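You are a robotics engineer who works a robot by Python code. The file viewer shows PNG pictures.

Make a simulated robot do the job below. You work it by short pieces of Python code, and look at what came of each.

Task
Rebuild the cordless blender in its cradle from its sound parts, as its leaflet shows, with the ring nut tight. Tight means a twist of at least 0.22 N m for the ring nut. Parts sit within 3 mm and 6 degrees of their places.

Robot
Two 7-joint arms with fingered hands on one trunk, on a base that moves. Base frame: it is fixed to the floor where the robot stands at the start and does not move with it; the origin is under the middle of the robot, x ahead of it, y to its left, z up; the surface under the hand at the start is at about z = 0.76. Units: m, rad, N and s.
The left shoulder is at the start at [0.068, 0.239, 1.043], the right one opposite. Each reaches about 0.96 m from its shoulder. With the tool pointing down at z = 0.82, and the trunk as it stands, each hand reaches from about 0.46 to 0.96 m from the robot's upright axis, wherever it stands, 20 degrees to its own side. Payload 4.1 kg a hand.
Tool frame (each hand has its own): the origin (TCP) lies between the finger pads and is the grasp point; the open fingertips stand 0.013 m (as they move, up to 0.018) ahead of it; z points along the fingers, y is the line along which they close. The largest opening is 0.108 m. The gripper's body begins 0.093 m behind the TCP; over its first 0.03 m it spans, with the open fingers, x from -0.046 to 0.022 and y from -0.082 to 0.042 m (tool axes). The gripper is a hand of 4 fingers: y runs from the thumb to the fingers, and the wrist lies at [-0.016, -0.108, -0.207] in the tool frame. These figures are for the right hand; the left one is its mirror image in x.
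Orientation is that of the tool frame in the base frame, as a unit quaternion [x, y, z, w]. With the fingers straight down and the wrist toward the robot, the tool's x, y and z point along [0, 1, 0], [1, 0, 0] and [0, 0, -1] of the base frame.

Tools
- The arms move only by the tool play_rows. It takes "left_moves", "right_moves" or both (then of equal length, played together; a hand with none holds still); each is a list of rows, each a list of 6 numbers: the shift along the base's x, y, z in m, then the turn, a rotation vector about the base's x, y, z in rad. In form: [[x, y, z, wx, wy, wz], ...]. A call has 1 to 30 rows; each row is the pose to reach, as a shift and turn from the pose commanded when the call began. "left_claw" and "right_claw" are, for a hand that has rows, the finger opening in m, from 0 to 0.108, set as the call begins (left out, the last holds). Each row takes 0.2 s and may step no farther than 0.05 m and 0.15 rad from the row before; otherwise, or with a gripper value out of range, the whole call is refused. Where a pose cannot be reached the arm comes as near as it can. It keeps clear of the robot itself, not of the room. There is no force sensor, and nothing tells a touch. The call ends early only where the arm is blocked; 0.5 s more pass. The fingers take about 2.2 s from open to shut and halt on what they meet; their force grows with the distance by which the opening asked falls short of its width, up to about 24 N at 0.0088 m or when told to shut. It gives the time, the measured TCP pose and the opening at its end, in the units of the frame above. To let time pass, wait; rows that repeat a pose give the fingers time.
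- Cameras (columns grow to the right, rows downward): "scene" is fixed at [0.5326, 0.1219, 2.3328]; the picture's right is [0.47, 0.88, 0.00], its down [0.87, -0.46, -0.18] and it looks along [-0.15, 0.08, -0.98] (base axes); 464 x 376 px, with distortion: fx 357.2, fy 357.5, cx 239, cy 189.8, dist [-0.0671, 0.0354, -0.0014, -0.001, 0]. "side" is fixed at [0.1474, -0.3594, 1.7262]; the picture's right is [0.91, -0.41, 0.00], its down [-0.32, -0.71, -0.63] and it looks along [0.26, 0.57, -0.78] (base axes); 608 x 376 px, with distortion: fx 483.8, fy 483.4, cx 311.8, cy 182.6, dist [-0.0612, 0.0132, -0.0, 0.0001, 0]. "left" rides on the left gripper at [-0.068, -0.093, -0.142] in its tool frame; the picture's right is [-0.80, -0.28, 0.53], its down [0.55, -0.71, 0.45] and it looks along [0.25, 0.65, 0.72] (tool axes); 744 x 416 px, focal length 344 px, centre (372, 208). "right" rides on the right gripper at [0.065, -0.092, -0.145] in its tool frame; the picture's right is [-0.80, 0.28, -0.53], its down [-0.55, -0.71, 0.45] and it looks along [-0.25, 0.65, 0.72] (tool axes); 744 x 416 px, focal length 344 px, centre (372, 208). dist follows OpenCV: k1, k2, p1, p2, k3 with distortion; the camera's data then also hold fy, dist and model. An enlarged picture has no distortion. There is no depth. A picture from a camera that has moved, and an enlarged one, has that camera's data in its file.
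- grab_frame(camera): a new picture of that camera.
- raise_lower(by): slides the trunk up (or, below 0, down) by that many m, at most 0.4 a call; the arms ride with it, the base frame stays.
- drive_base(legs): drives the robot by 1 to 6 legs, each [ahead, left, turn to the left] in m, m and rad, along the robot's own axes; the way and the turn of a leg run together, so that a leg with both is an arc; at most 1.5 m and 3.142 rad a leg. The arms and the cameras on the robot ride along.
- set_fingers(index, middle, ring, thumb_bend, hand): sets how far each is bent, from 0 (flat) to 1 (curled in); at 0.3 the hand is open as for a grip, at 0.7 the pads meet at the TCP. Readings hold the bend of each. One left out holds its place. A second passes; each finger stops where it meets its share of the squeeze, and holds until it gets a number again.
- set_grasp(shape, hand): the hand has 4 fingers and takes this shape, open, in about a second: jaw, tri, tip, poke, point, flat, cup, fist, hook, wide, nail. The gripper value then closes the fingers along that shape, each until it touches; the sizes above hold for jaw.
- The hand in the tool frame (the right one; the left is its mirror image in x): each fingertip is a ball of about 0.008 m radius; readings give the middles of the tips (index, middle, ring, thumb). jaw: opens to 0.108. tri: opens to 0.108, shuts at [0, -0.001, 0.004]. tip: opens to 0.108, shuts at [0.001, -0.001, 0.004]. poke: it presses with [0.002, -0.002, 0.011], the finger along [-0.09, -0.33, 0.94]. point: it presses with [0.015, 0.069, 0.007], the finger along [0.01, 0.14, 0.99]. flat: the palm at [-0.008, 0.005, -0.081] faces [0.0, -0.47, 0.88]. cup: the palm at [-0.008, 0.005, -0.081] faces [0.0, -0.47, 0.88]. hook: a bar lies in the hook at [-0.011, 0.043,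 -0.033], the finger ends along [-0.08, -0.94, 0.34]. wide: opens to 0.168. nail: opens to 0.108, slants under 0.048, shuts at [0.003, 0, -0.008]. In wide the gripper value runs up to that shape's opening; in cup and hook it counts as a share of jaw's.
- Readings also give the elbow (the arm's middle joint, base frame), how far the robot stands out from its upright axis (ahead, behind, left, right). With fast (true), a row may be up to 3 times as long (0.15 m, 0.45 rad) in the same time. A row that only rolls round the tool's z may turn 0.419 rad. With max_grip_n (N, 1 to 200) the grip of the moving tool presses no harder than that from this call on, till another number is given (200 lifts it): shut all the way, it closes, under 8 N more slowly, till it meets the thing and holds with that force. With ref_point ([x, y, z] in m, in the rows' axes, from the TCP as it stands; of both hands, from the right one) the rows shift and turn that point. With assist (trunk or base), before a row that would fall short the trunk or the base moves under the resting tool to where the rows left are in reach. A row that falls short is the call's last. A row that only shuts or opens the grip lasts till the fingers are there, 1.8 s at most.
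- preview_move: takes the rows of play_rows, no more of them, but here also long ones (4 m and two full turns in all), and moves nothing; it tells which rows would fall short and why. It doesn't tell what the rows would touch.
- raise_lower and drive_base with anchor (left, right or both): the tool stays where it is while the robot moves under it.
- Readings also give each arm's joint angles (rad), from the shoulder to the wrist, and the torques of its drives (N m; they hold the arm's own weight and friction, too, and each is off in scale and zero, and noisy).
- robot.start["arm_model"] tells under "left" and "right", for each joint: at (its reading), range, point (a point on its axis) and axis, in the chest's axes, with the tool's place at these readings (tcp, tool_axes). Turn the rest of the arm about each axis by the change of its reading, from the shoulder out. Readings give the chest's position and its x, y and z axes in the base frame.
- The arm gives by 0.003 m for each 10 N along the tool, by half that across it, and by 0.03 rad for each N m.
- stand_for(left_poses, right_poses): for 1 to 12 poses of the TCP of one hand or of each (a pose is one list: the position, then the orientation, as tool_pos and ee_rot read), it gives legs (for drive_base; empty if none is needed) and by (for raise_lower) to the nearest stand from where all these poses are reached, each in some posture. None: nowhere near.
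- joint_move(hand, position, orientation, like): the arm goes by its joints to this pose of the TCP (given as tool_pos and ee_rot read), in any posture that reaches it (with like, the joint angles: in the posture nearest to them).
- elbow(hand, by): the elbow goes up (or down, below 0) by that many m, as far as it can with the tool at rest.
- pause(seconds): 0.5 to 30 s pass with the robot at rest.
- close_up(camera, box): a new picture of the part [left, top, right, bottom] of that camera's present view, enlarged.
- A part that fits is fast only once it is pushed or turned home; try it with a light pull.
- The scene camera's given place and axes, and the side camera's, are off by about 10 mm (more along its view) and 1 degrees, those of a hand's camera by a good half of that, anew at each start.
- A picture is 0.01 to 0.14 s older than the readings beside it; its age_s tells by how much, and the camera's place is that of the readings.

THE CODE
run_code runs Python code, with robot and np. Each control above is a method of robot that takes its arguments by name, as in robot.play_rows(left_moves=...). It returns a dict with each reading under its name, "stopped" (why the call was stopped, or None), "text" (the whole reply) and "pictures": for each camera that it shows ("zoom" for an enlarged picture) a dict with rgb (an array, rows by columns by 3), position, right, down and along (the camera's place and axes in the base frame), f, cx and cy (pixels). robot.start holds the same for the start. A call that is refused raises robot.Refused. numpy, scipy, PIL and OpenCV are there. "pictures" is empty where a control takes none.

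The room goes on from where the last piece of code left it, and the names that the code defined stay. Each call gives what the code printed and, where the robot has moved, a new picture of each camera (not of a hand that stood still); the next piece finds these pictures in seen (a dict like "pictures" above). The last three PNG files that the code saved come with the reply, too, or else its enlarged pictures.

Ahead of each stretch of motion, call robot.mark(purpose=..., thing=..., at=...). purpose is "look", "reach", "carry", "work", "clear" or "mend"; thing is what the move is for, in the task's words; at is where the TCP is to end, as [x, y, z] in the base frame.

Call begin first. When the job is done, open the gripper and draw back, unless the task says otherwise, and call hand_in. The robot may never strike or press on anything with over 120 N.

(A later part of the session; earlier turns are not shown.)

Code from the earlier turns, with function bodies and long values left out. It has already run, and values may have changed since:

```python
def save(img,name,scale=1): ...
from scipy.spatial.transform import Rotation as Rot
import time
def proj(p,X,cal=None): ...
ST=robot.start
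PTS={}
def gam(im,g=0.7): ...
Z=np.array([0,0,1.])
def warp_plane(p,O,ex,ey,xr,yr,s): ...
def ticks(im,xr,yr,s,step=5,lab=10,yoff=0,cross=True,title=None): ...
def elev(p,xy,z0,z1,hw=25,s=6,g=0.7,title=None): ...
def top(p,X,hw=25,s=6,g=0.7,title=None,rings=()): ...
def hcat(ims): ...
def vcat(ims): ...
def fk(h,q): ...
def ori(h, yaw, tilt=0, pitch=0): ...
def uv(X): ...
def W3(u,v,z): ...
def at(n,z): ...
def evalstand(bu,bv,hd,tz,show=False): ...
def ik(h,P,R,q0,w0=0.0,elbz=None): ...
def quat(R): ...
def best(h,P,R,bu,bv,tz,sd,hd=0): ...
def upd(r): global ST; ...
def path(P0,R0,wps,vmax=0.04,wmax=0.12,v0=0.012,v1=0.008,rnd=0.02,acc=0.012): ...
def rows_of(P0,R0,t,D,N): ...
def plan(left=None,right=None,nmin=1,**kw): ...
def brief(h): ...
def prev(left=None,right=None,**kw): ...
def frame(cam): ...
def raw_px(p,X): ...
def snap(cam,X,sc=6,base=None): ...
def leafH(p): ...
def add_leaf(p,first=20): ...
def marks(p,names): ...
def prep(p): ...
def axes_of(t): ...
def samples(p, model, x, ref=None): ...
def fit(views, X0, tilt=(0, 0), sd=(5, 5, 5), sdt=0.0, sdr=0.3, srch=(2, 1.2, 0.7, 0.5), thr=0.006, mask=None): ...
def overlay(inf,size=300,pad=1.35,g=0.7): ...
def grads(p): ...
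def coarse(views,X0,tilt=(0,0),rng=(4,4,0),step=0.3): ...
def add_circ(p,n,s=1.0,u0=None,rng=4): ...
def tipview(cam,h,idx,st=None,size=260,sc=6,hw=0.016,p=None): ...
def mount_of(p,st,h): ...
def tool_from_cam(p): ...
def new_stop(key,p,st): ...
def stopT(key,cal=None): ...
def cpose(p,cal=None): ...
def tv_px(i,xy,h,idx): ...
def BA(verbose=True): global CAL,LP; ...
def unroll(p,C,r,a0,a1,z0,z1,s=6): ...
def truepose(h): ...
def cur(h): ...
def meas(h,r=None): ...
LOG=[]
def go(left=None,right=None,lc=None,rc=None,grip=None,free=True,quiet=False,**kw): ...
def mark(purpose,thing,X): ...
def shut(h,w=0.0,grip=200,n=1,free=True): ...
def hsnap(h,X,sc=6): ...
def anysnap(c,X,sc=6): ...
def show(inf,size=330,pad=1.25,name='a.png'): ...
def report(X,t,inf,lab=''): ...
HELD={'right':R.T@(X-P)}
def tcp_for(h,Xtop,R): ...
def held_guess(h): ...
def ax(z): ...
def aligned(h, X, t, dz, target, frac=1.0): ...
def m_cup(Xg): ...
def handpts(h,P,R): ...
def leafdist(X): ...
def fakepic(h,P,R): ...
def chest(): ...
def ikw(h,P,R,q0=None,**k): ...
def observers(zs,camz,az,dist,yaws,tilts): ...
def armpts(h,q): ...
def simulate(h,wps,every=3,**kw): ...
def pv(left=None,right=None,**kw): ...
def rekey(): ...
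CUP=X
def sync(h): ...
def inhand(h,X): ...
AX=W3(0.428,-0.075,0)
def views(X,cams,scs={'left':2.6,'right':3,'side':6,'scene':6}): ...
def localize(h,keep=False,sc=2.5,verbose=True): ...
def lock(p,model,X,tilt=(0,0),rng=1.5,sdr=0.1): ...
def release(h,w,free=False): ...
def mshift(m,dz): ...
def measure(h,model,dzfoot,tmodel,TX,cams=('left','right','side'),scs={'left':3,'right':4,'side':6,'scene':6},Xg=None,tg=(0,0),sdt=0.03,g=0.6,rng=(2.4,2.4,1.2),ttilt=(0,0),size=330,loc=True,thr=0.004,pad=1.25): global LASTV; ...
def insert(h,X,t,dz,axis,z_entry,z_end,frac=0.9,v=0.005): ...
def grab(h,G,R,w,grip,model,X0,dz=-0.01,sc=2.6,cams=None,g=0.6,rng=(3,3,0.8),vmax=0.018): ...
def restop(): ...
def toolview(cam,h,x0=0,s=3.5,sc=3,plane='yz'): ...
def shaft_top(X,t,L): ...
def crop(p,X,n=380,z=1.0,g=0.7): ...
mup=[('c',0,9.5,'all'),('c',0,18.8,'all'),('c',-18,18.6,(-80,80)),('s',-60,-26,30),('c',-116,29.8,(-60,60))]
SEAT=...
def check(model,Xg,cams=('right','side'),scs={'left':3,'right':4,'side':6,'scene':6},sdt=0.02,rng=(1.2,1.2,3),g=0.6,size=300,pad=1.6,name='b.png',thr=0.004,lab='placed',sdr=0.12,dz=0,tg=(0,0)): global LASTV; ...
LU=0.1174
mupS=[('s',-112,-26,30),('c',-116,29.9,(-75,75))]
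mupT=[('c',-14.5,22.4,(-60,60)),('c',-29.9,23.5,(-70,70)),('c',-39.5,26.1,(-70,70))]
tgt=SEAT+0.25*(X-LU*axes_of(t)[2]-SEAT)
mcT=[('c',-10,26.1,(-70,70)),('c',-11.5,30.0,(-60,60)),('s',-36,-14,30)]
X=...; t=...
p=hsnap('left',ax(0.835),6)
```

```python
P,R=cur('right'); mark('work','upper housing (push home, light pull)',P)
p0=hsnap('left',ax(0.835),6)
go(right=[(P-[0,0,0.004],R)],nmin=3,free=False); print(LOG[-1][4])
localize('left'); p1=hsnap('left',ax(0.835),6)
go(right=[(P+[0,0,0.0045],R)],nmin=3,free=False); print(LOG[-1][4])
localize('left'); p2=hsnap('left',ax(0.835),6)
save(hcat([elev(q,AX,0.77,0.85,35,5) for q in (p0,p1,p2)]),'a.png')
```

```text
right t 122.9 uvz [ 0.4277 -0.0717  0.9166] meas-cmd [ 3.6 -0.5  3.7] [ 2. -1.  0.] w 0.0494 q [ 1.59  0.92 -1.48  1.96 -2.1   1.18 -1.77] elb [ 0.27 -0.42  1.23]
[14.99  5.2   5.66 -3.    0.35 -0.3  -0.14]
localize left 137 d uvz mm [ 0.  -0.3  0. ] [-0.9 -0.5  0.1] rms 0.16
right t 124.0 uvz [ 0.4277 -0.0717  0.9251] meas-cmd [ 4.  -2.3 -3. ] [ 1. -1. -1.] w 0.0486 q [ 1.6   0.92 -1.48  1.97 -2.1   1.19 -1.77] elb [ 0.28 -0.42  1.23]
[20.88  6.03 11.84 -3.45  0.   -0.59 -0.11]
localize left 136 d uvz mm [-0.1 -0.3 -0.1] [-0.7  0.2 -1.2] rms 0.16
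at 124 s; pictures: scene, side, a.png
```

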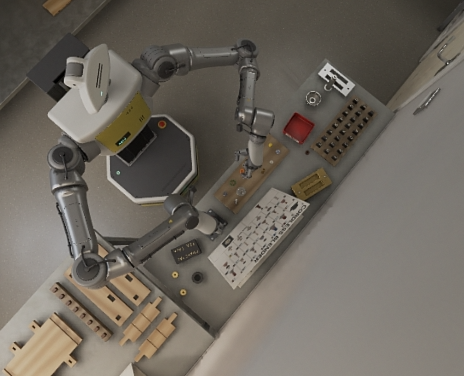

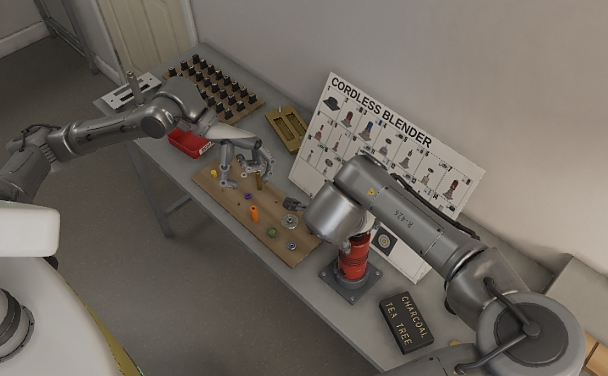

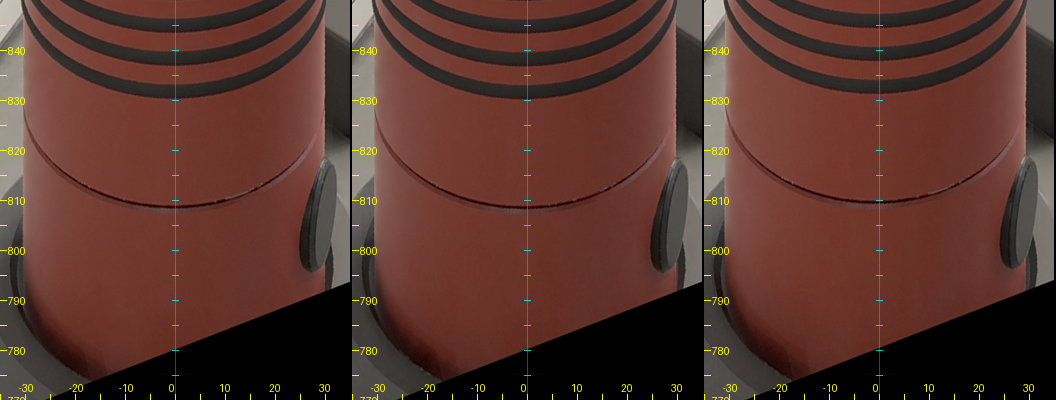

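```python
P0=P.copy()
observers([0.94,1.03,1.115],1.09,58,0.27,[-12,-5],[55,62,70])
```

```text
-12 55 tcp [ 0.392 -0.243  0.954] px [[187.0, 280.0], [88.0, 198.0], [-69.0, 68.0]] leaf 0.145 axis 0.162 low 0.941 ik 0.0 [ 0.8  1.6 -1.1  2.1 -2.   0.2 -1.5] [ 0.03 -0.61  1.19]
-12 62 tcp [ 0.395 -0.228  0.965] px [[229.0, 302.0], [135.0, 230.0], [-2.0, 125.0]] leaf 0.14 axis 0.145 low 0.952 ik 0.0 [ 0.6  1.6 -0.8  2.1 -2.   0.1 -1.5] [ 0.03 -0.62  1.16]
-12 70 tcp [ 0.399 -0.212  0.979] px [[274.0, 325.0], [184.0, 261.0], [63.0, 175.0]] leaf 0.139 axis 0.127 low 0.959 ik 0.0 [ 0.5  1.5 -0.7  2.1 -1.9  0.1 -1.6] [ 0.03 -0.62  1.12]
-5 55 tcp [ 0.384 -0.231  0.954] px [[221.0, 250.0], [136.0, 165.0], [5.0, 35.0]] leaf 0.143 axis 0.152 low 0.941 ik 0.0 [ 1.5  1.6 -1.9  2.1 -2.1 -0.1 -1.4] [ 0.07 -0.59  1.26]
-5 62 tcp [ 0.385 -0.215  0.965] px [[258.0, 271.0], [175.0, 196.0], [57.0, 89.0]] leaf 0.142 axis 0.135 low 0.952 ik 0.0 [ 1.3  1.6 -1.7  2.1 -2.1 -0.1 -1.4] [ 0.07 -0.6   1.23]
-5 70 tcp [ 0.387 -0.198  0.979] px [[300.0, 292.0], [218.0, 225.0], [110.0, 137.0]] leaf 0.146 axis 0.118 low 0.959 ik 0.0 [ 1.1  1.6 -1.5  2.1 -2.  -0.2 -1.5] [ 0.07 -0.6   1.21]
at 124 s; pictures: none, as the robot has not moved
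```

```python
OB2=(W3(0.392,-0.228,0.972),ori('right',-12,65))
print(proj(fakepic('right',*OB2),np.array([ax(z) for z in (0.93,0.97,1.05,1.115)])).round(0))
mark('clear','upper housing',OB2[0])
P,R=cur('right')
go(right=[(P0+[0,0,0.0005],R)],nmin=2,free=False,quiet=True)
release('right',0.082)
P,R=cur('right')
wr=[(P+[0,0,0.065],R),(W3(0.415,-0.14,1.0),ori('right',0,20)),OB2]
Rg=ori('left',-25)
wl=[(at('coupler',0.90),ori('left',-27,10))]
pv(right=wr)
go(right=wr,rc=0.06,rnd=0.03,vmax=0.035)
pl=localize('right',keep=True); pl=localize('left')
mupN=[('c',0,9.5,'all'),('c',0,18.8,'all'),('c',-18,18.6,(-80,80)),('s',-50,-26,30)]
UP,tU=check({'left':mupN,'right':mupN[1:],'side':mupN,'scene':mupN[:2]},ax(0.9485),cams=('left','right','side','scene'),scs={'left':3,'right':3,'side':6,'scene':6},dz=-0.015,rng=(2,2,2),sdt=0.005,name='a.png',pad=1.15)
save(hcat([top(LASTV['scene'],UP,22,8),top(LASTV['side'],UP,22,8)]),'b.png')
```

```text
[[252. 315.]
 [218. 289.]
 [129. 223.]
 [ 30. 148.]]
right t 126.5 uvz [ 0.4277 -0.0717  0.9211] meas-cmd [ 2.8 -0.7 -0.5] [ 1. -1. -1.] w 0.0822 q [ 1.59  0.92 -1.48  1.97 -2.11  1.19 -1.76] elb [ 0.27 -0.42  1.23]
15 rows: ['every row is in reach']
right t 130.6 uvz [ 0.3958 -0.2294  0.9726] meas-cmd [ 4.  -1.5  0.7] [-2.  1. -4.] w 0.0603 q [ 0.68  1.61 -0.92  2.11 -2.23  0.07 -1.24] elb [ 0.03 -0.61  1.18]
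localize right 216 d uvz mm [-0.6  0.4 -0.6] [-0.8  0.2  0.9] rms 0.13
localize left 137 d uvz mm [ 0.2 -0.4  0.2] [-1.4 -0.7 -0.2] rms 0.16
placed uvz [ 0.4294 -0.0751  0.9484] tilt deg uv [0.21 0.  ] [('left', 0.72, [-0.37, 0.32, -0.26, -0.49]), ('right', 0.69, [0.17, -0.3, -0.16]), ('side', 0.9, [-0.02, 0.14, -0.14, -0.14]), ('scene', 0.73, [0.5, 0.11])]
at 131 s; pictures: scene, right, side, a.png, b.png
```

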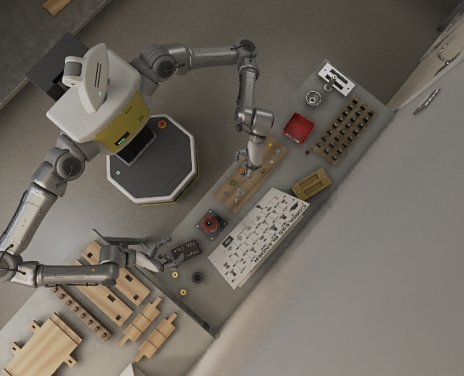

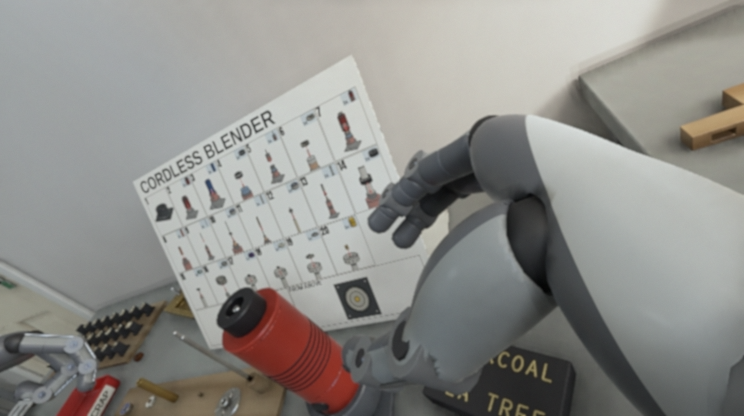

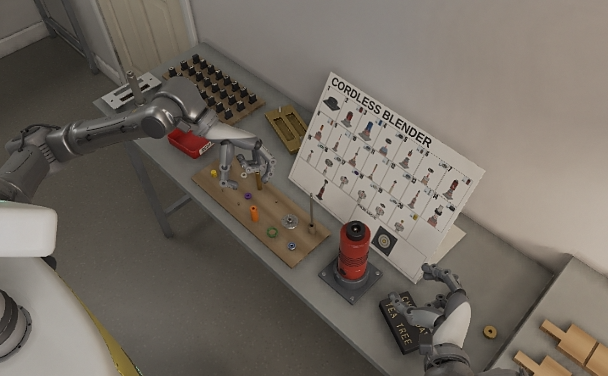

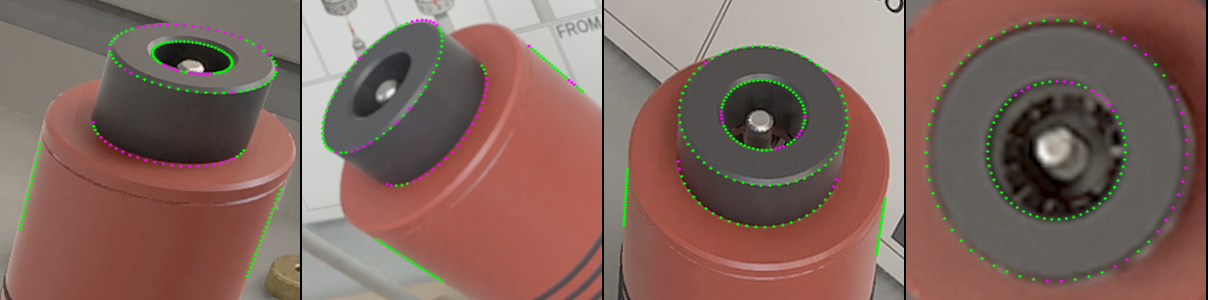

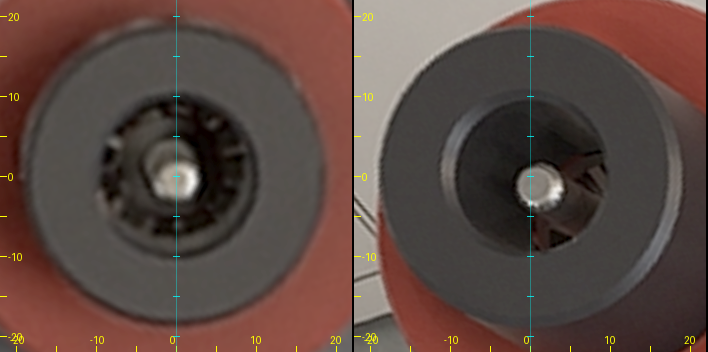

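```python
mtip=[('c',0,2.2,'all'),('c',-0.8,3.0,(100,260))]
MS,_=check(mtip,UP-[0,0,0.002],cams=('left','right','side'),scs={'left':6,'right':6,'side':6},rng=(1.6,1.6,2),sdt=0,name='b.png',pad=2.5,size=200,lab='shaft tip')
mark('reach','coupler',at('coupler',0.809))
upd(robot.set_grasp(shape='tri',hand='left')); restop()
Rg=ori('left',-25)
def hover(h,wps,H,Rp,slow=0.02,**kw):
    # carry through wps to above H, then sink the last part slowly, in one call
    t1,D1=path(*cur(h),wps+[(H+[0,0,slow+0.02],Rp),(H+[0,0,slow],Rp)],v1=0.008,**{k:v for k,v in kw.items() if k in('vmax','wmax','v0','rnd','acc')})
    P0,R0=cur(h); ns=max(2,int(np.ceil(slow/0.006))); N=min(30-ns,int(np.ceil(t1[-1]))); rows=rows_of(P0,R0,t1,D1,N)
    s=np.linspace(0,1,ns+1)[1:]; s=s*(1.35-0.35*s); ex=np.tile(rows[-1],(ns,1)); ex[:,2]-=slow*s; rows=np.vstack([rows,ex]).round(5).tolist()
    global plan
    old=plan; plan=lambda left=None,right=None,**k:{h+'_moves':rows}
    try: r=go(**{h:[(H,Rp)]},**{k:v for k,v in kw.items() if k in('lc','rc','grip','free')})
    finally: plan=old
    return r
hover('left',[],at('coupler',0.84),Rg,slow=0.012,lc=0.034,rnd=0.02)
pl=localize('left')
mcou=[('c',0,3.4,'all'),('c',-0.4,8.75,(90,270)),('s',-42,-2,8.75),('c',-44,8.6,(-60,60))]
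X,t=check(mcou,PTS['coupler'],cams=('left','side'),scs={'left':3.5,'side':6},dz=-0.02,rng=(2,2,1.2),sdt=0,name='a.png',sdr=0.3,pad=1.2,size=350); PTS['couT']=X
```

```text
shaft tip uvz [ 0.4287 -0.0749  0.9469] tilt deg uv [-0. -0.] [('left', 0.73, [0.11, 0.04]), ('right', 0.64, [0.37, 0.22]), ('side', 0.72, [0.36, -0.03])]
left t 134.2 uvz [0.3804 0.1904 0.8392] meas-cmd [ 0.8  0.7 -0.9] [-2.  1.  0.] w 0.0338 q [ 0.48  0.94 -0.71  2.37  0.62 -1.36  0.78] elb [0.1  0.52 0.95]
localize left 62 d uvz mm [-0.5  0.4 -0.6] [-1.3  0.3  0.5] rms 0.18
placed uvz [0.3799 0.1904 0.8111] tilt deg uv [ 0. -0.] [('left', 0.95, [-0.05, 0.04, -0.02, -0.48]), ('side', 0.98, [-0.01, -0.05, -0.26, -0.77])]
at 134 s; pictures: scene, left, side, b.png, a.png
```

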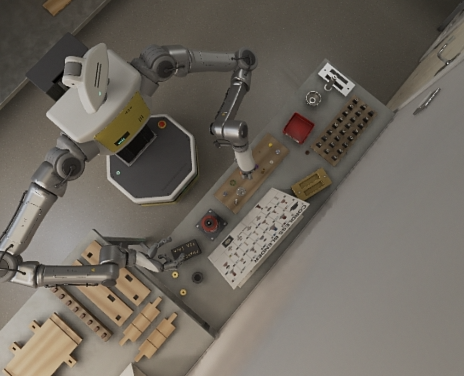

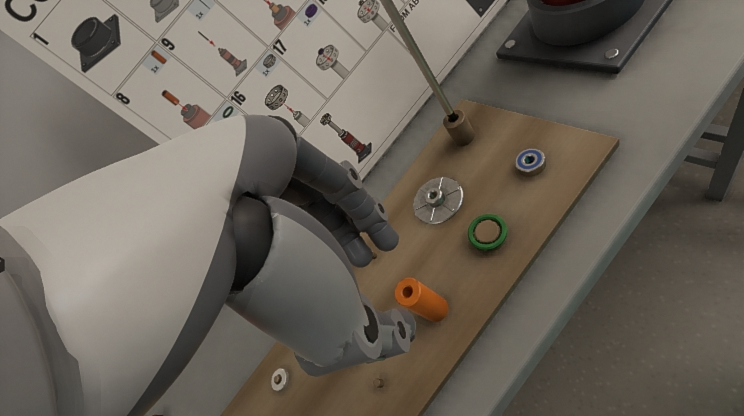

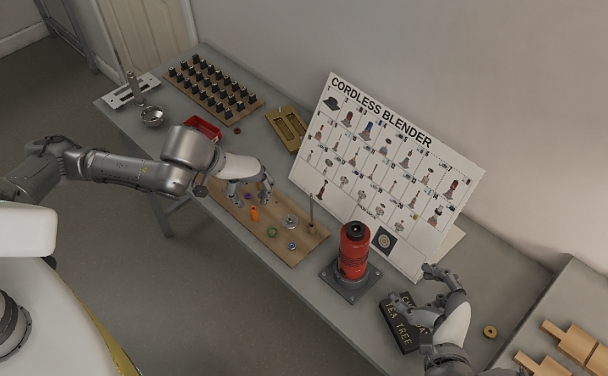

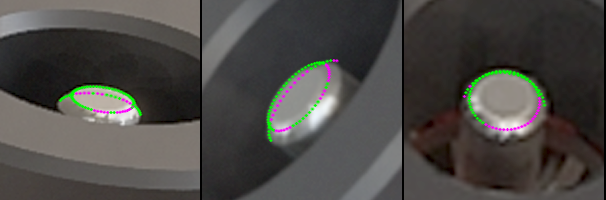

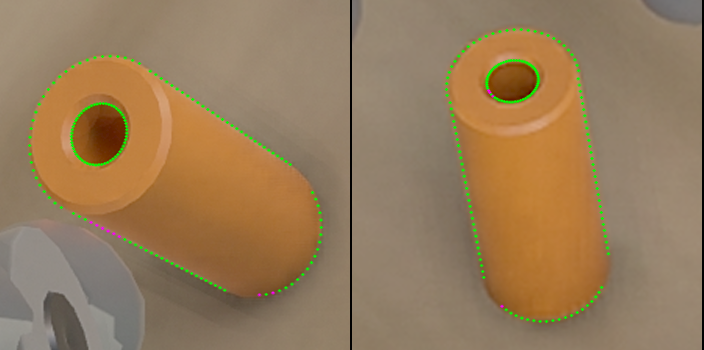

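```python
mcou=[('c',0,3.37,'all'),('c',-0.4,8.75,(90,270)),('s',-42,-2,8.72),('c',-43,8.6,(-60,60))]
G=at('couT',0.8087)
X,t=grab('left',G,Rg,0.034,10,mcou,PTS['couT'],dz=-0.02,sc=3.2,rng=(3,3,0.4),vmax=0.01)
```

```text
left t 135.6 uvz [0.3796 0.1904 0.8088] meas-cmd [-1.1 -0.1  0.4] [-3.  0.  0.] w 0.0338 q [ 0.43  0.92 -0.74  2.33  0.56 -1.31  0.75] elb [0.08 0.51 0.94]
left t 137.1 uvz [0.3795 0.1903 0.8089] meas-cmd [-0.7 -0.2  0.4] [-2.  0.  0.] w 0.011 q [ 0.43  0.92 -0.74  2.33  0.56 -1.31  0.75] elb [0.08 0.51 0.94]
[[-0.0107, 0.0081, 0.0035], [0.0099, 0.0107, 0.0037], [0.0275, -0.0075, -0.061], [-0.0001, -0.0164, 0.0037]]
gripped uvz [0.3785 0.1919 0.8124] tilt deg uv [0.41 0.69] [('left', 0.69, [0.01, 0.33, 0.06, 0.01]), ('side', 0.37, [-0.34, -0.24, -0.14, 0.04])]
in hand [ 0.001  -0.0015 -0.0034]
at 137 s; pictures: scene, left, side, b.png
```

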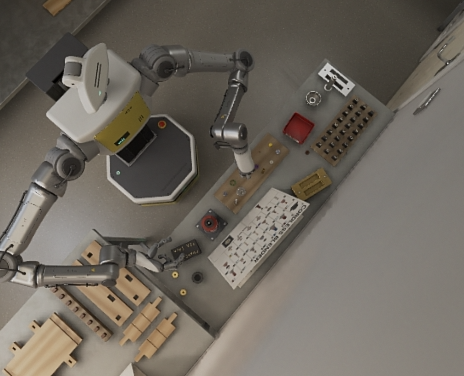

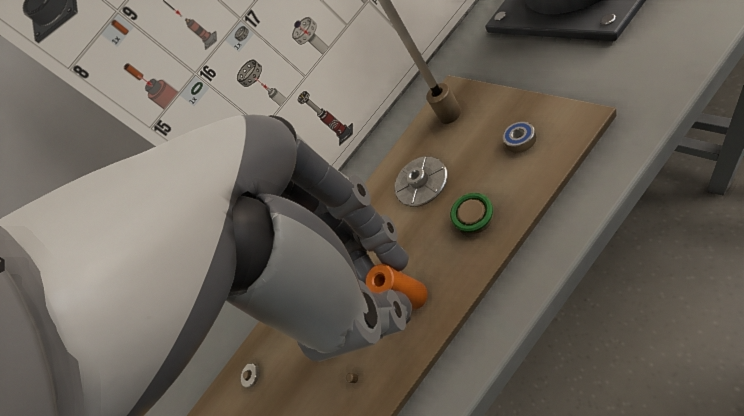

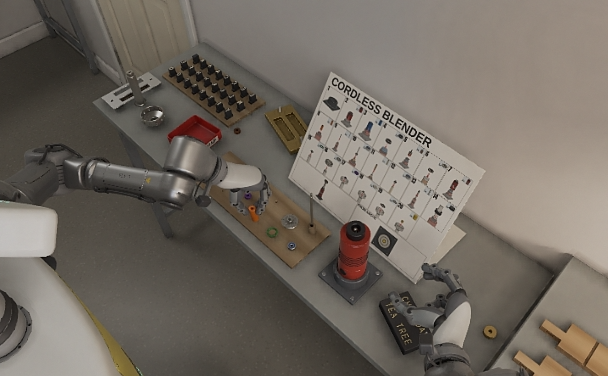

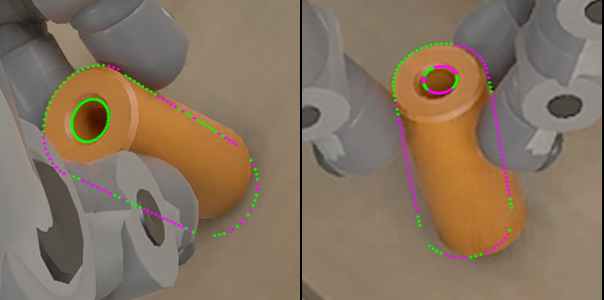

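```python
def score(views,X,t):
    sc=0
    for p,m in views:
        P,T,I=samples(p,m,np.r_[X,t,np.zeros(len(m))]); u=proj(p,P); tt=proj(p,P+T*1e-4)-u; n=np.c_[tt[:,1],-tt[:,0]]; n/=np.linalg.norm(n,axis=1)[:,None]+1e-12
        gx,gy=grads(p); Hh,Ww=gx.shape[:2]; q=np.round(u).astype(int); ok=(q[:,0]>=0)&(q[:,0]<Ww)&(q[:,1]>=0)&(q[:,1]<Hh); q[:,0]=q[:,0].clip(0,Ww-1); q[:,1]=q[:,1].clip(0,Hh-1)
        a=gx[q[:,1],q[:,0]];b=gy[q[:,1],q[:,0]]; g=np.linalg.norm(a*n[:,:1]+b*n[:,1:],axis=1); gt=np.linalg.norm(-a*n[:,1:]+b*n[:,:1],axis=1); g=np.maximum(0,g-1.5*gt); sc+=(ok*g/(g+0.008)).mean()
    return sc
def wide(vv,Xg,tg=(0,0),rng=(3,3,1.5),trng=8,sdr=0.08,thr=0.004,seed=0):
    from scipy.optimize import differential_evolution
    c=np.r_[Xg,tg]; s=np.r_[np.maximum(rng,0.01)*1e-3,np.radians([trng,trng])+1e-6]
    r=differential_evolution(lambda y:-score(vv,(c+s*y)[:3],(c+s*y)[3:])+0.01*(y@y),[(-1,1)]*5,popsize=14,maxiter=45,seed=seed,polish=False,tol=1e-3,mutation=(0.4,0.9),recombination=0.9)
    y=c+s*r.x; return fit(vv,y[:3],tilt=y[3:],sd=(1,1,1 if rng[2]>0 else .02),sdt=0.03 if trng else 0,srch=(0.7,0.5,0.4),sdr=sdr,thr=thr)
localize('left'); vs=views(PTS['couT']-[0,0,0.02],['left','side'],{'left':3.2,'side':6}); t0=time.time()
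X,t,inf=wide([(vs[c],mcou) for c in vs],PTS['couT'],trng=10); report(X,t,inf); show(inf,350); print(time.time()-t0,inhand('left',X))
```

```text
localize left 49 d uvz mm [-0.7  0.3 -0.3] [-1.9 -0.4  0.4] rms 0.22
 uvz [0.3781 0.1922 0.8117] tilt deg uv [-3.43  2.99] [('left', 0.79, [-0.02, 0.04, -0.03, -0.09]), ('side', 0.66, [0.02, -0.12, -0.14, -0.03])]
6.529971361160278 [ 0.0011 -0.0013 -0.0032]
at 137 s; pictures: a.png
```

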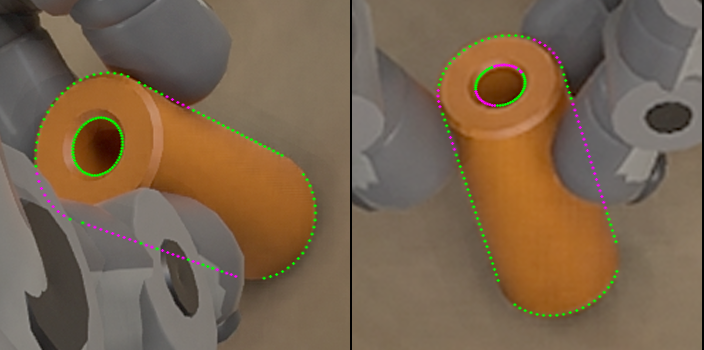

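```python
HAX={}
def setheld(h,X,t):
    P,R=stopT((h,ST['t'])); HELD[h]=R.T@(X-P); HAX[h]=R.T@axes_of(t)[2]
def upright(h,R):
    a=R@HAX[h]; w=np.cross(a,Z); n=np.linalg.norm(w); return Rot.from_rotvec(w/max(n,1e-9)*np.arctan2(n,a[2])).as_matrix()@R
def measure(h,model,dzfoot,tmodel,TX,cams=('left','right','side'),scs={'left':3,'right':4,'side':6,'scene':6},g=0.6,rng=(2,2,1.5),trng=3,ttilt=(0,0),size=330,thr=0.004,pad=1.25,goal=None,cz=None,name='a.png',sdr=0.08):
    for c in cams:
        if c in('left','right'): localize(c,verbose=False)
    P,R=stopT((h,ST['t'])); Xg=P+R@HELD[h]; a=R@HAX[h]; tg=a[:2]/a[2]
    C=(Xg+[0,0,dzfoot/2]+TX)/2
    if cz is not None: C[2]=cz
    vs=views(C,cams,scs); get=lambda m,c: m.get(c) if isinstance(m,dict) else m
    lk={c:(lock(vs[c],get(tmodel,c),TX,ttilt) if tmodel is not None and get(tmodel,c) else (vs[c],None)) for c in cams}; print()
    vv=[(lk[c][0],get(model,c)) for c in cams]
    X,t,inf=wide(vv,Xg,tg,rng=rng,trng=trng,thr=thr,sdr=sdr); report(X,t,inf,'held')
    e=uv(X+dzfoot*axes_of(t)[2]-(TX if goal is None else goal))*1e3; print('FOOT - TARGET mm',e.round(2),' vs guess',(uv(X-Xg)*1e3).round(1),np.degrees(t-tg).round(1))
    for c,i in zip(cams,inf):
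        if lk[c][1] is not None: i['u']=np.vstack([i['u'],lk[c][1]['u']]); i['inl']=np.r_[i['inl'],lk[c][1]['inl']]
    save(hcat([overlay(i,size,pad,g) for i in inf]),name); global LASTV; LASTV=vs
    setheld(h,X,t)
    return X,t
setheld('left',X,t); sync('left'); LC=0.0438
Rp=upright('left',ori('left',-40)); AX=np.array([UP[0],UP[1],0]); tgt=0.5*(UP+MS); tgt[2]=UP[2]
H=tcp_for('left',tgt+[0,0,0.006+LC],Rp)
mark('carry','coupler',tcp_for('left',ax(0.967),Rp))
P,R=cur('left')
hover('left',[(P+[0,0,0.07],R),(W3(0.37,0.10,0.985),ori('left',-32))],H,Rp,rnd=0.03,v0=0.006)
mneck={'left':[('c',0,18.8,(-120,120)),('c',-18,18.6,(-80,80))],'side':[('c',0,18.8,(-120,120)),('c',-18,18.6,(-80,80))],'right':[('c',0,18.9,(100,260)),('s',-16,-2,18.9),('c',-18,18.5,(-80,80))]}
X,t=measure('left',mcou,-LC,mneck,UP,scs={'left':2.8,'right':3.5,'side':6},goal=tgt,trng=4,size=380)
```

```text
left t 142.0 uvz [ 0.4305 -0.0776  0.9961] meas-cmd [ 1.5 -1.1  1.2] [1. 2. 0.] w 0.0093 q [ 1.22  0.44 -0.89  2.    0.95 -1.64  0.86] elb [0.3  0.29 1.06]
  lock left [-0.2  0.1  0.1] 0.83;  lock right [ 0.5  1.  -0.3] 0.72;  lock side [ 0.  0. -0.] 0.89;
held uvz [ 0.4309 -0.076   0.9994] tilt deg uv [ 2.63 -5.32] [('left', 0.8, [-0.02, 0.09, 0.0, -0.1]), ('right', 0.5, [-0.21, 0.05, -0.08, 0.21]), ('side', 0.82, [0.02, 0.0, -0.05, -0.21])]
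FOOT - TARGET mm [-0.11  3.03  7.39]  vs guess [ 0.6 -0.4 -0.3] [ 4.3 -4.1]
at 142 s; pictures: scene, left, side, a.png
```

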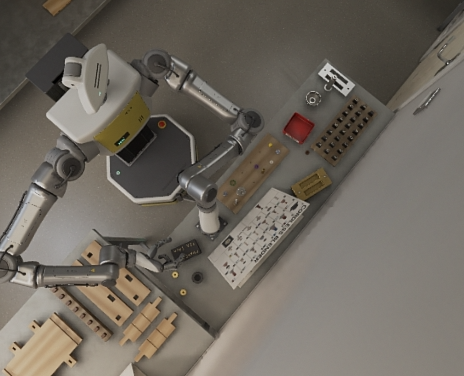

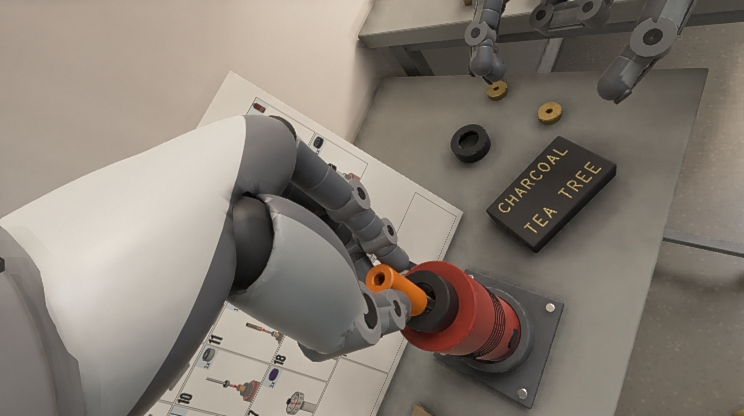

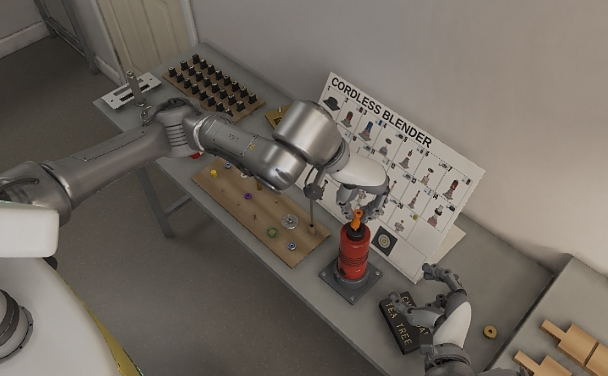

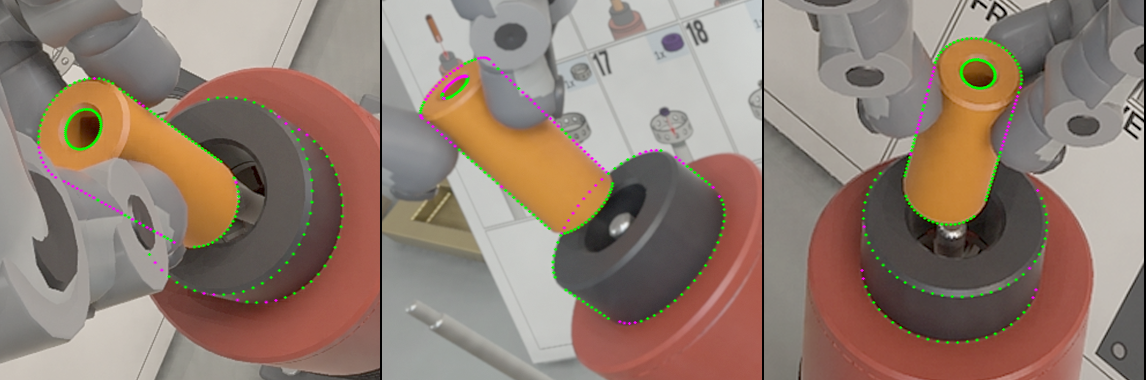

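```python
mneck['right']=[('s',-16,-2,18.9),('c',-1.0,18.95,(100,260)),('c',-18.3,18.9,(-80,80))]
Pn,Rn=aligned('left',X,t,-LC,tgt+[0,0,0.007],1.0)
go(left=[(Pn,Rn),(Pn-[0,0,0.0045],Rn)],vmax=0.006,v0=0.004,v1=0.002,rnd=0.002,acc=0.003)
X,t=measure('left',mcou,-LC,mneck,UP,scs={'left':2.8,'right':3.5,'side':6},goal=tgt,trng=2,size=380)
```

```text
left t 143.1 uvz [ 0.4287 -0.0774  0.9911] meas-cmd [-0.3 -1.1 -0.9] [ 4. -2. -1.] w 0.0094 q [ 1.15  0.46 -0.88  2.06  0.86 -1.57  0.87] elb [0.29 0.31 1.04]
  lock left [-0.   0.1  0.1] 0.85;  lock right [0.7 1.6 0.1] 0.76;  lock side [0.1 0.1 0. ] 0.94;
held uvz [ 0.4289 -0.0762  0.994 ] tilt deg uv [-0.56 -0.63] [('left', 0.82, [-0.02, 0.07, -0.02, -0.05]), ('right', 0.58, [0.45, -0.19, 0.06, 0.07]), ('side', 0.79, [0.0, -0.04, 0.02, -0.08])]
FOOT - TARGET mm [ 0.29 -0.76  1.81]  vs guess [-0.  -0.3 -0.3] [-0.2 -0.7]
at 143 s; pictures: scene, left, side, a.png
```

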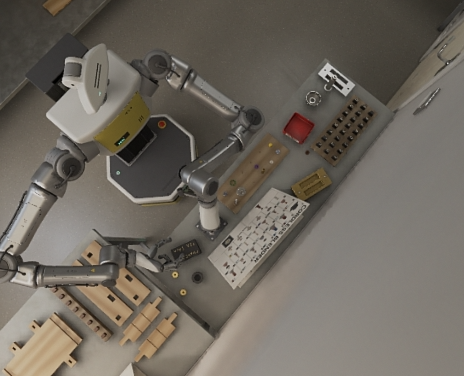

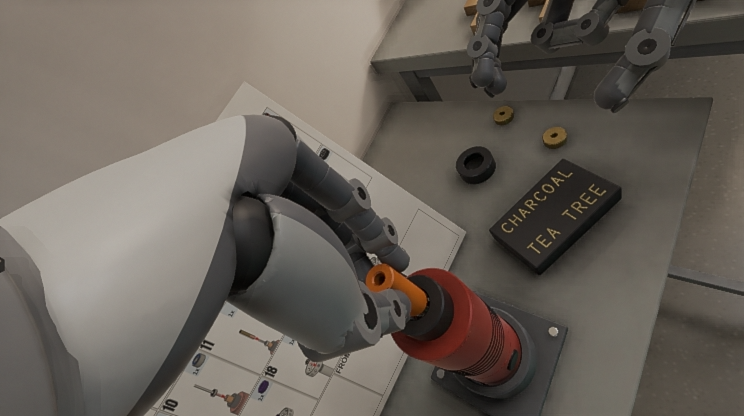

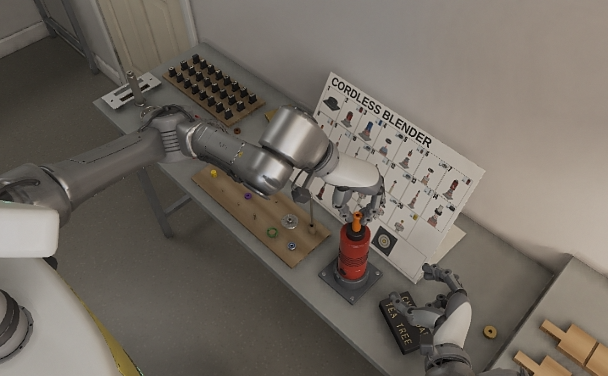

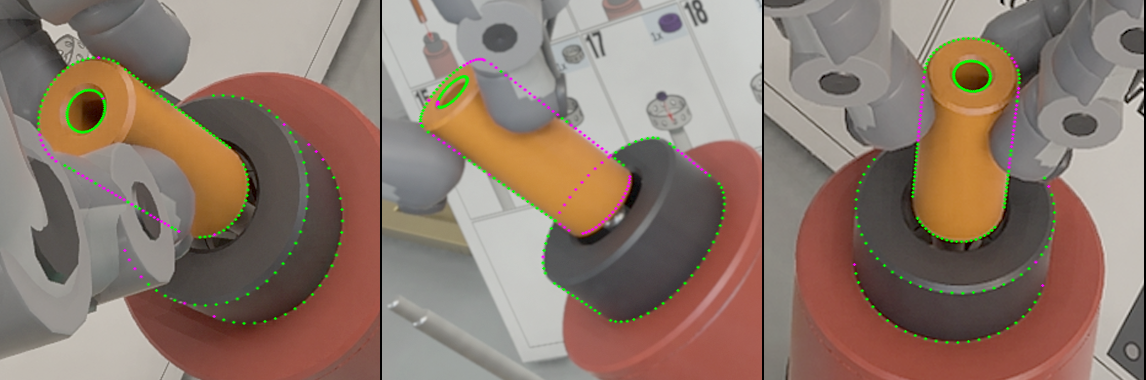

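```python
insert('left',X,t,-LC,tgt,0.9492,0.9225,frac=0.3,v=0.005)
localize('left'); localize('right')
mcouT=[('c',0,3.37,'all'),('c',-0.4,8.75,(90,270)),('s',-17,-2,8.72)]
X,t=check(mcouT,ax(0.967),cams=('left','right','side'),scs={'left':4,'right':5,'side':6},rng=(1.2,1.2,4),name='a.png',pad=2.0); print(LOG[-4][4],LOG[-2][4])
```

```text
left t 145.0 uvz [ 0.4285 -0.0766  0.9634] meas-cmd [-1.2 -1.3  1.7] [ 4. -3.  1.] w 0.0084 q [ 1.1   0.46 -0.91  2.06  0.81 -1.53  0.86] elb [0.29 0.31 1.02]
localize left 30 d uvz mm [ 0.9  1.2 -0.8] [-1.5  1.5 -0.3] rms 0.28
localize right 151 d uvz mm [-1.5  0.9 -0.5] [-1.4  0.6  1.4] rms 0.16
placed uvz [ 0.4282 -0.0754  0.967 ] tilt deg uv [-2.28 -0.9 ] [('left', 0.82, [-0.03, 0.04, -0.07]), ('right', 0.63, [-0.35, 0.17, -0.22]), ('side', 0.8, [0.01, -0.09, 0.07])]
[20.95  6.1   8.74  1.84 -1.44  0.48 -0.01] [20.83  5.28  8.33  2.05 -1.33  0.56  0.01]
at 145 s; pictures: scene, left, side, a.png
```

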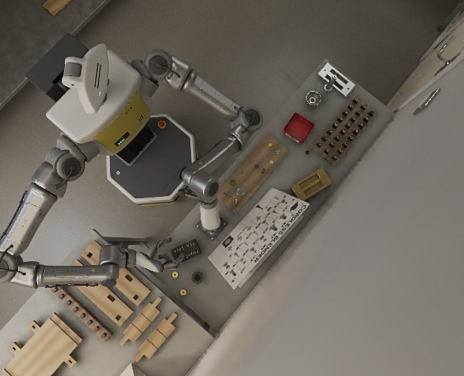

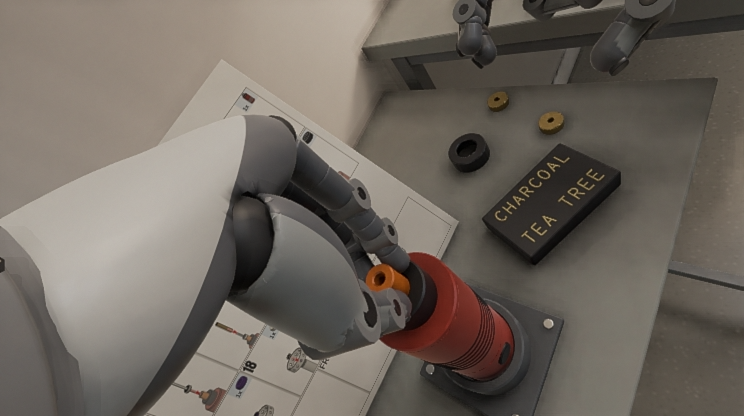

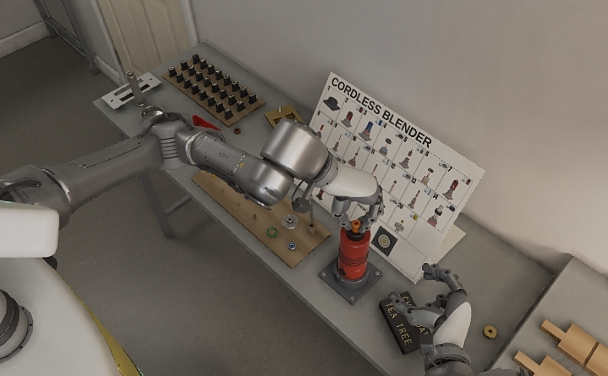

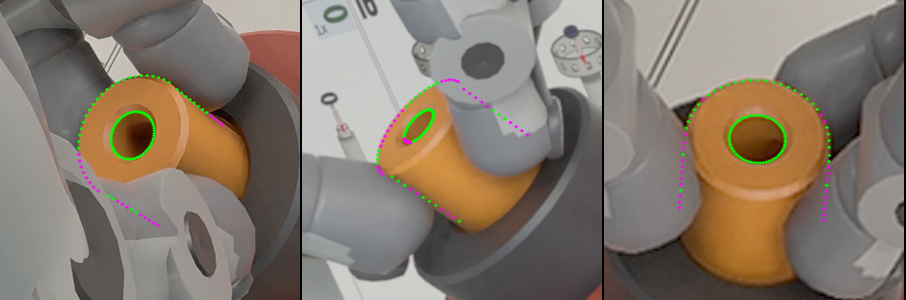

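```python
P,R=cur('left'); mark('work','coupler (push home)',P-[0,0,0.002])
go(left=[(P-[0,0,0.0025],R)],nmin=2,free=False); localize('right',verbose=False)
X,t=check(mcouT,ax(0.967),cams=('right','side'),scs={'left':4,'right':5,'side':6},rng=(1.2,1.2,2),name=None,sdt=0.005,lab='pressed')
mark('clear','coupler',ax(1.0))
go(left=[(P,R)],free=False,quiet=True); release('left',0.036)
Rg=ori('left',-35)
mark('reach','shaft',at('shaft',0.897))
go(left=[(P+[0,0,0.035],R),(at('shaft',0.985),Rg)],rnd=0.025)
upd(robot.set_grasp(shape='tip',hand='left')); restop()
hover('left',[],at('shaft',0.935),Rg,slow=0.012,lc=0.022,rnd=0.02)
localize('left'); localize('right'); print(ST['left_fingertips'])
COU,tC=check({'right':mcouT,'side':mcouT,'scene':mcouT[:2]},ax(0.967),cams=('right','side','scene'),scs={'scene':6,'right':5,'side':6},rng=(1.2,1.2,2),name='b.png',sdt=0.005,lab='coupler',size=220)
mrod=[('s',-112,-15,3.0),('s',-10,-1.5,2.3),('c',-0.6,2.3,(90,270))]
vs=views(at('shaft',0.86),['left','side'],{'left':2,'side':5}); vs['right']=hsnap('right',at('shaft',0.86),3)
X,t,inf=wide([(vs[c],mrod) for c in vs],PTS['shaft'],rng=(3,3,2),trng=2,sdr=0.2); report(X,t,inf,'shaft'); show(inf,420,1.15); ROD=X; tR=t
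```

```text
left t 145.9 uvz [ 0.4285 -0.0766  0.9609] meas-cmd [-0.2  0.6  3.1] [ 5. -3.  0.] w 0.009 q [ 1.1   0.46 -0.91  2.06  0.81 -1.53  0.86] elb [0.29 0.31 1.02]
pressed uvz [ 0.4287 -0.0741  0.9664] tilt deg uv [-0.13 -0.25] [('right', 0.63, [-0.31, 0.28, 0.01]), ('side', 0.8, [0.02, 0.02, 0.07])]
left t 148.1 uvz [ 0.4285 -0.0766  0.9634] meas-cmd [-0.1  0.5  0.2] [ 4. -3.  0.] w 0.0361 q [ 1.1   0.46 -0.91  2.06  0.81 -1.53  0.86] elb [0.29 0.31 1.02]
left t 150.1 uvz [0.4499 0.067  0.9848] meas-cmd [ 0.7  1.3 -0.3] [ 1.  1. -5.] w 0.0365 q [ 1.    0.74 -0.73  2.18  0.96 -1.54  0.75] elb [0.25 0.42 1.03]
left t 152.7 uvz [0.4482 0.066  0.9348] meas-cmd [-2.1  0.  -0.3] [2. 2. 3.] w 0.0349 q [ 0.92  0.72 -0.79  2.18  0.85 -1.49  0.75] elb [0.23 0.43 1.  ]
localize left 93 d uvz mm [-0.8  0.4 -1. ] [-1.  -0.3  0.3] rms 0.19
localize right 216 d uvz mm [-1.1  0.5 -0.7] [-1.2  0.8  1.1] rms 0.14
[[-0.0003, 0.0231, 0.0049], [0.0092, -0.004, -0.0511], [0.0272, -0.0082, -0.06], [0.0024, -0.0277, 0.0037]]
coupler uvz [ 0.4292 -0.0751  0.9664] tilt deg uv [ 0.52 -0.26] [('right', 0.71, [-0.36, 0.06, 0.02]), ('side', 0.98, [0.0, 0.1, -0.0]), ('scene', 1.0, [0.04, -0.29])]
shaft uvz [0.4495 0.0662 0.9139] tilt deg uv [0.01 0.03] [('left', 0.85, [-0.07, -0.04, 0.15]), ('side', 0.92, [-0.08, -0.1, 0.18]), ('right', 0.86, [0.06, 0.07, -0.24])]
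at 153 s; pictures: scene, left, side, b.png, a.png
```

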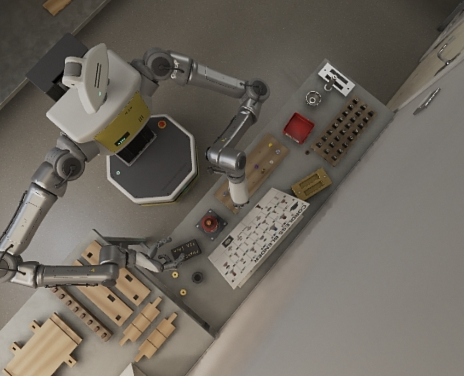

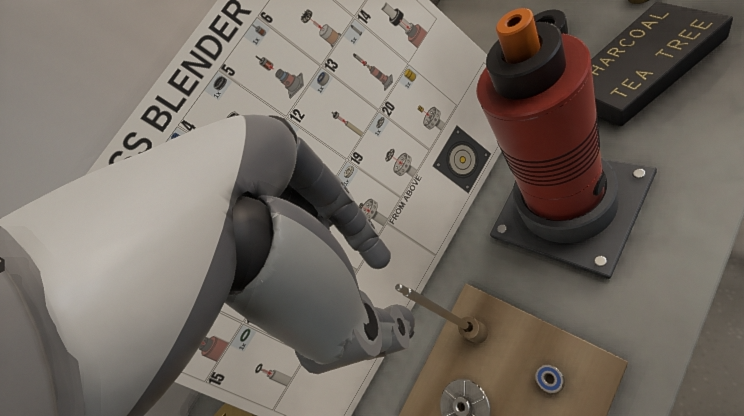

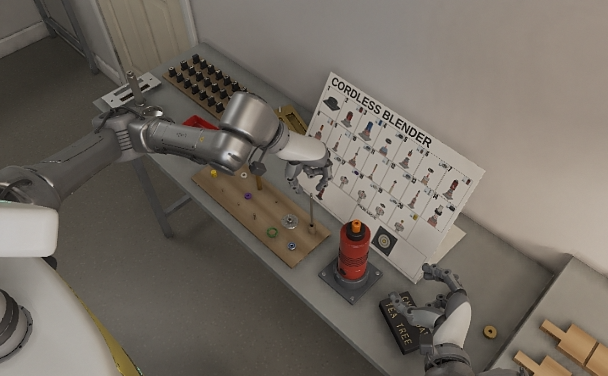

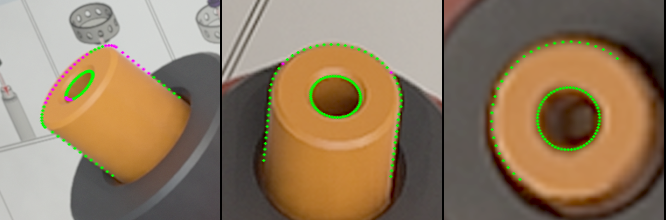

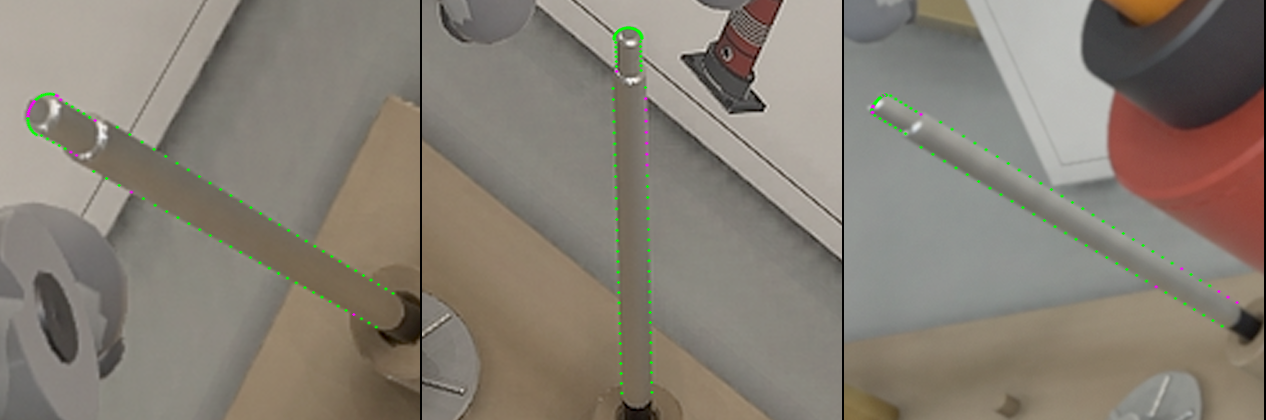

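```python
sync('left'); G=ROD.copy(); G[2]=0.897; G-=Rg@np.array([0.0,-0.001,0])
go(left=[(G+[0,0,0.015],Rg),(G,Rg)],lc=0.02,vmax=0.008,v1=0.003,rnd=0.006)
localize('left'); P,R=stopT(('left',ST['t'])); print('rod in tool',R.T@(ROD-P),ST['left_fingertips'])
```

```text
left t 154.4 uvz [0.4501 0.0653 0.8973] meas-cmd [-0.9 -1.1  0.8] [1. 2. 3.] w 0.0199 q [ 0.86  0.7  -0.83  2.14  0.77 -1.43  0.72] elb [0.22 0.42 0.98]
localize left 85 d uvz mm [ 0.4  0.5 -0.4] [-0.2  0.3  0.3] rms 0.2
rod in tool [-0.0002 -0.001  -0.017 ] [[0.0003, 0.0174, 0.0035], [0.0092, -0.004, -0.0511], [0.0267, -0.0071, -0.0604], [0.0003, -0.0187, 0.0034]]
at 154 s; pictures: scene, left, side, 1270_zoom.png, 1271_zoom.png, 1272_zoom.png
```

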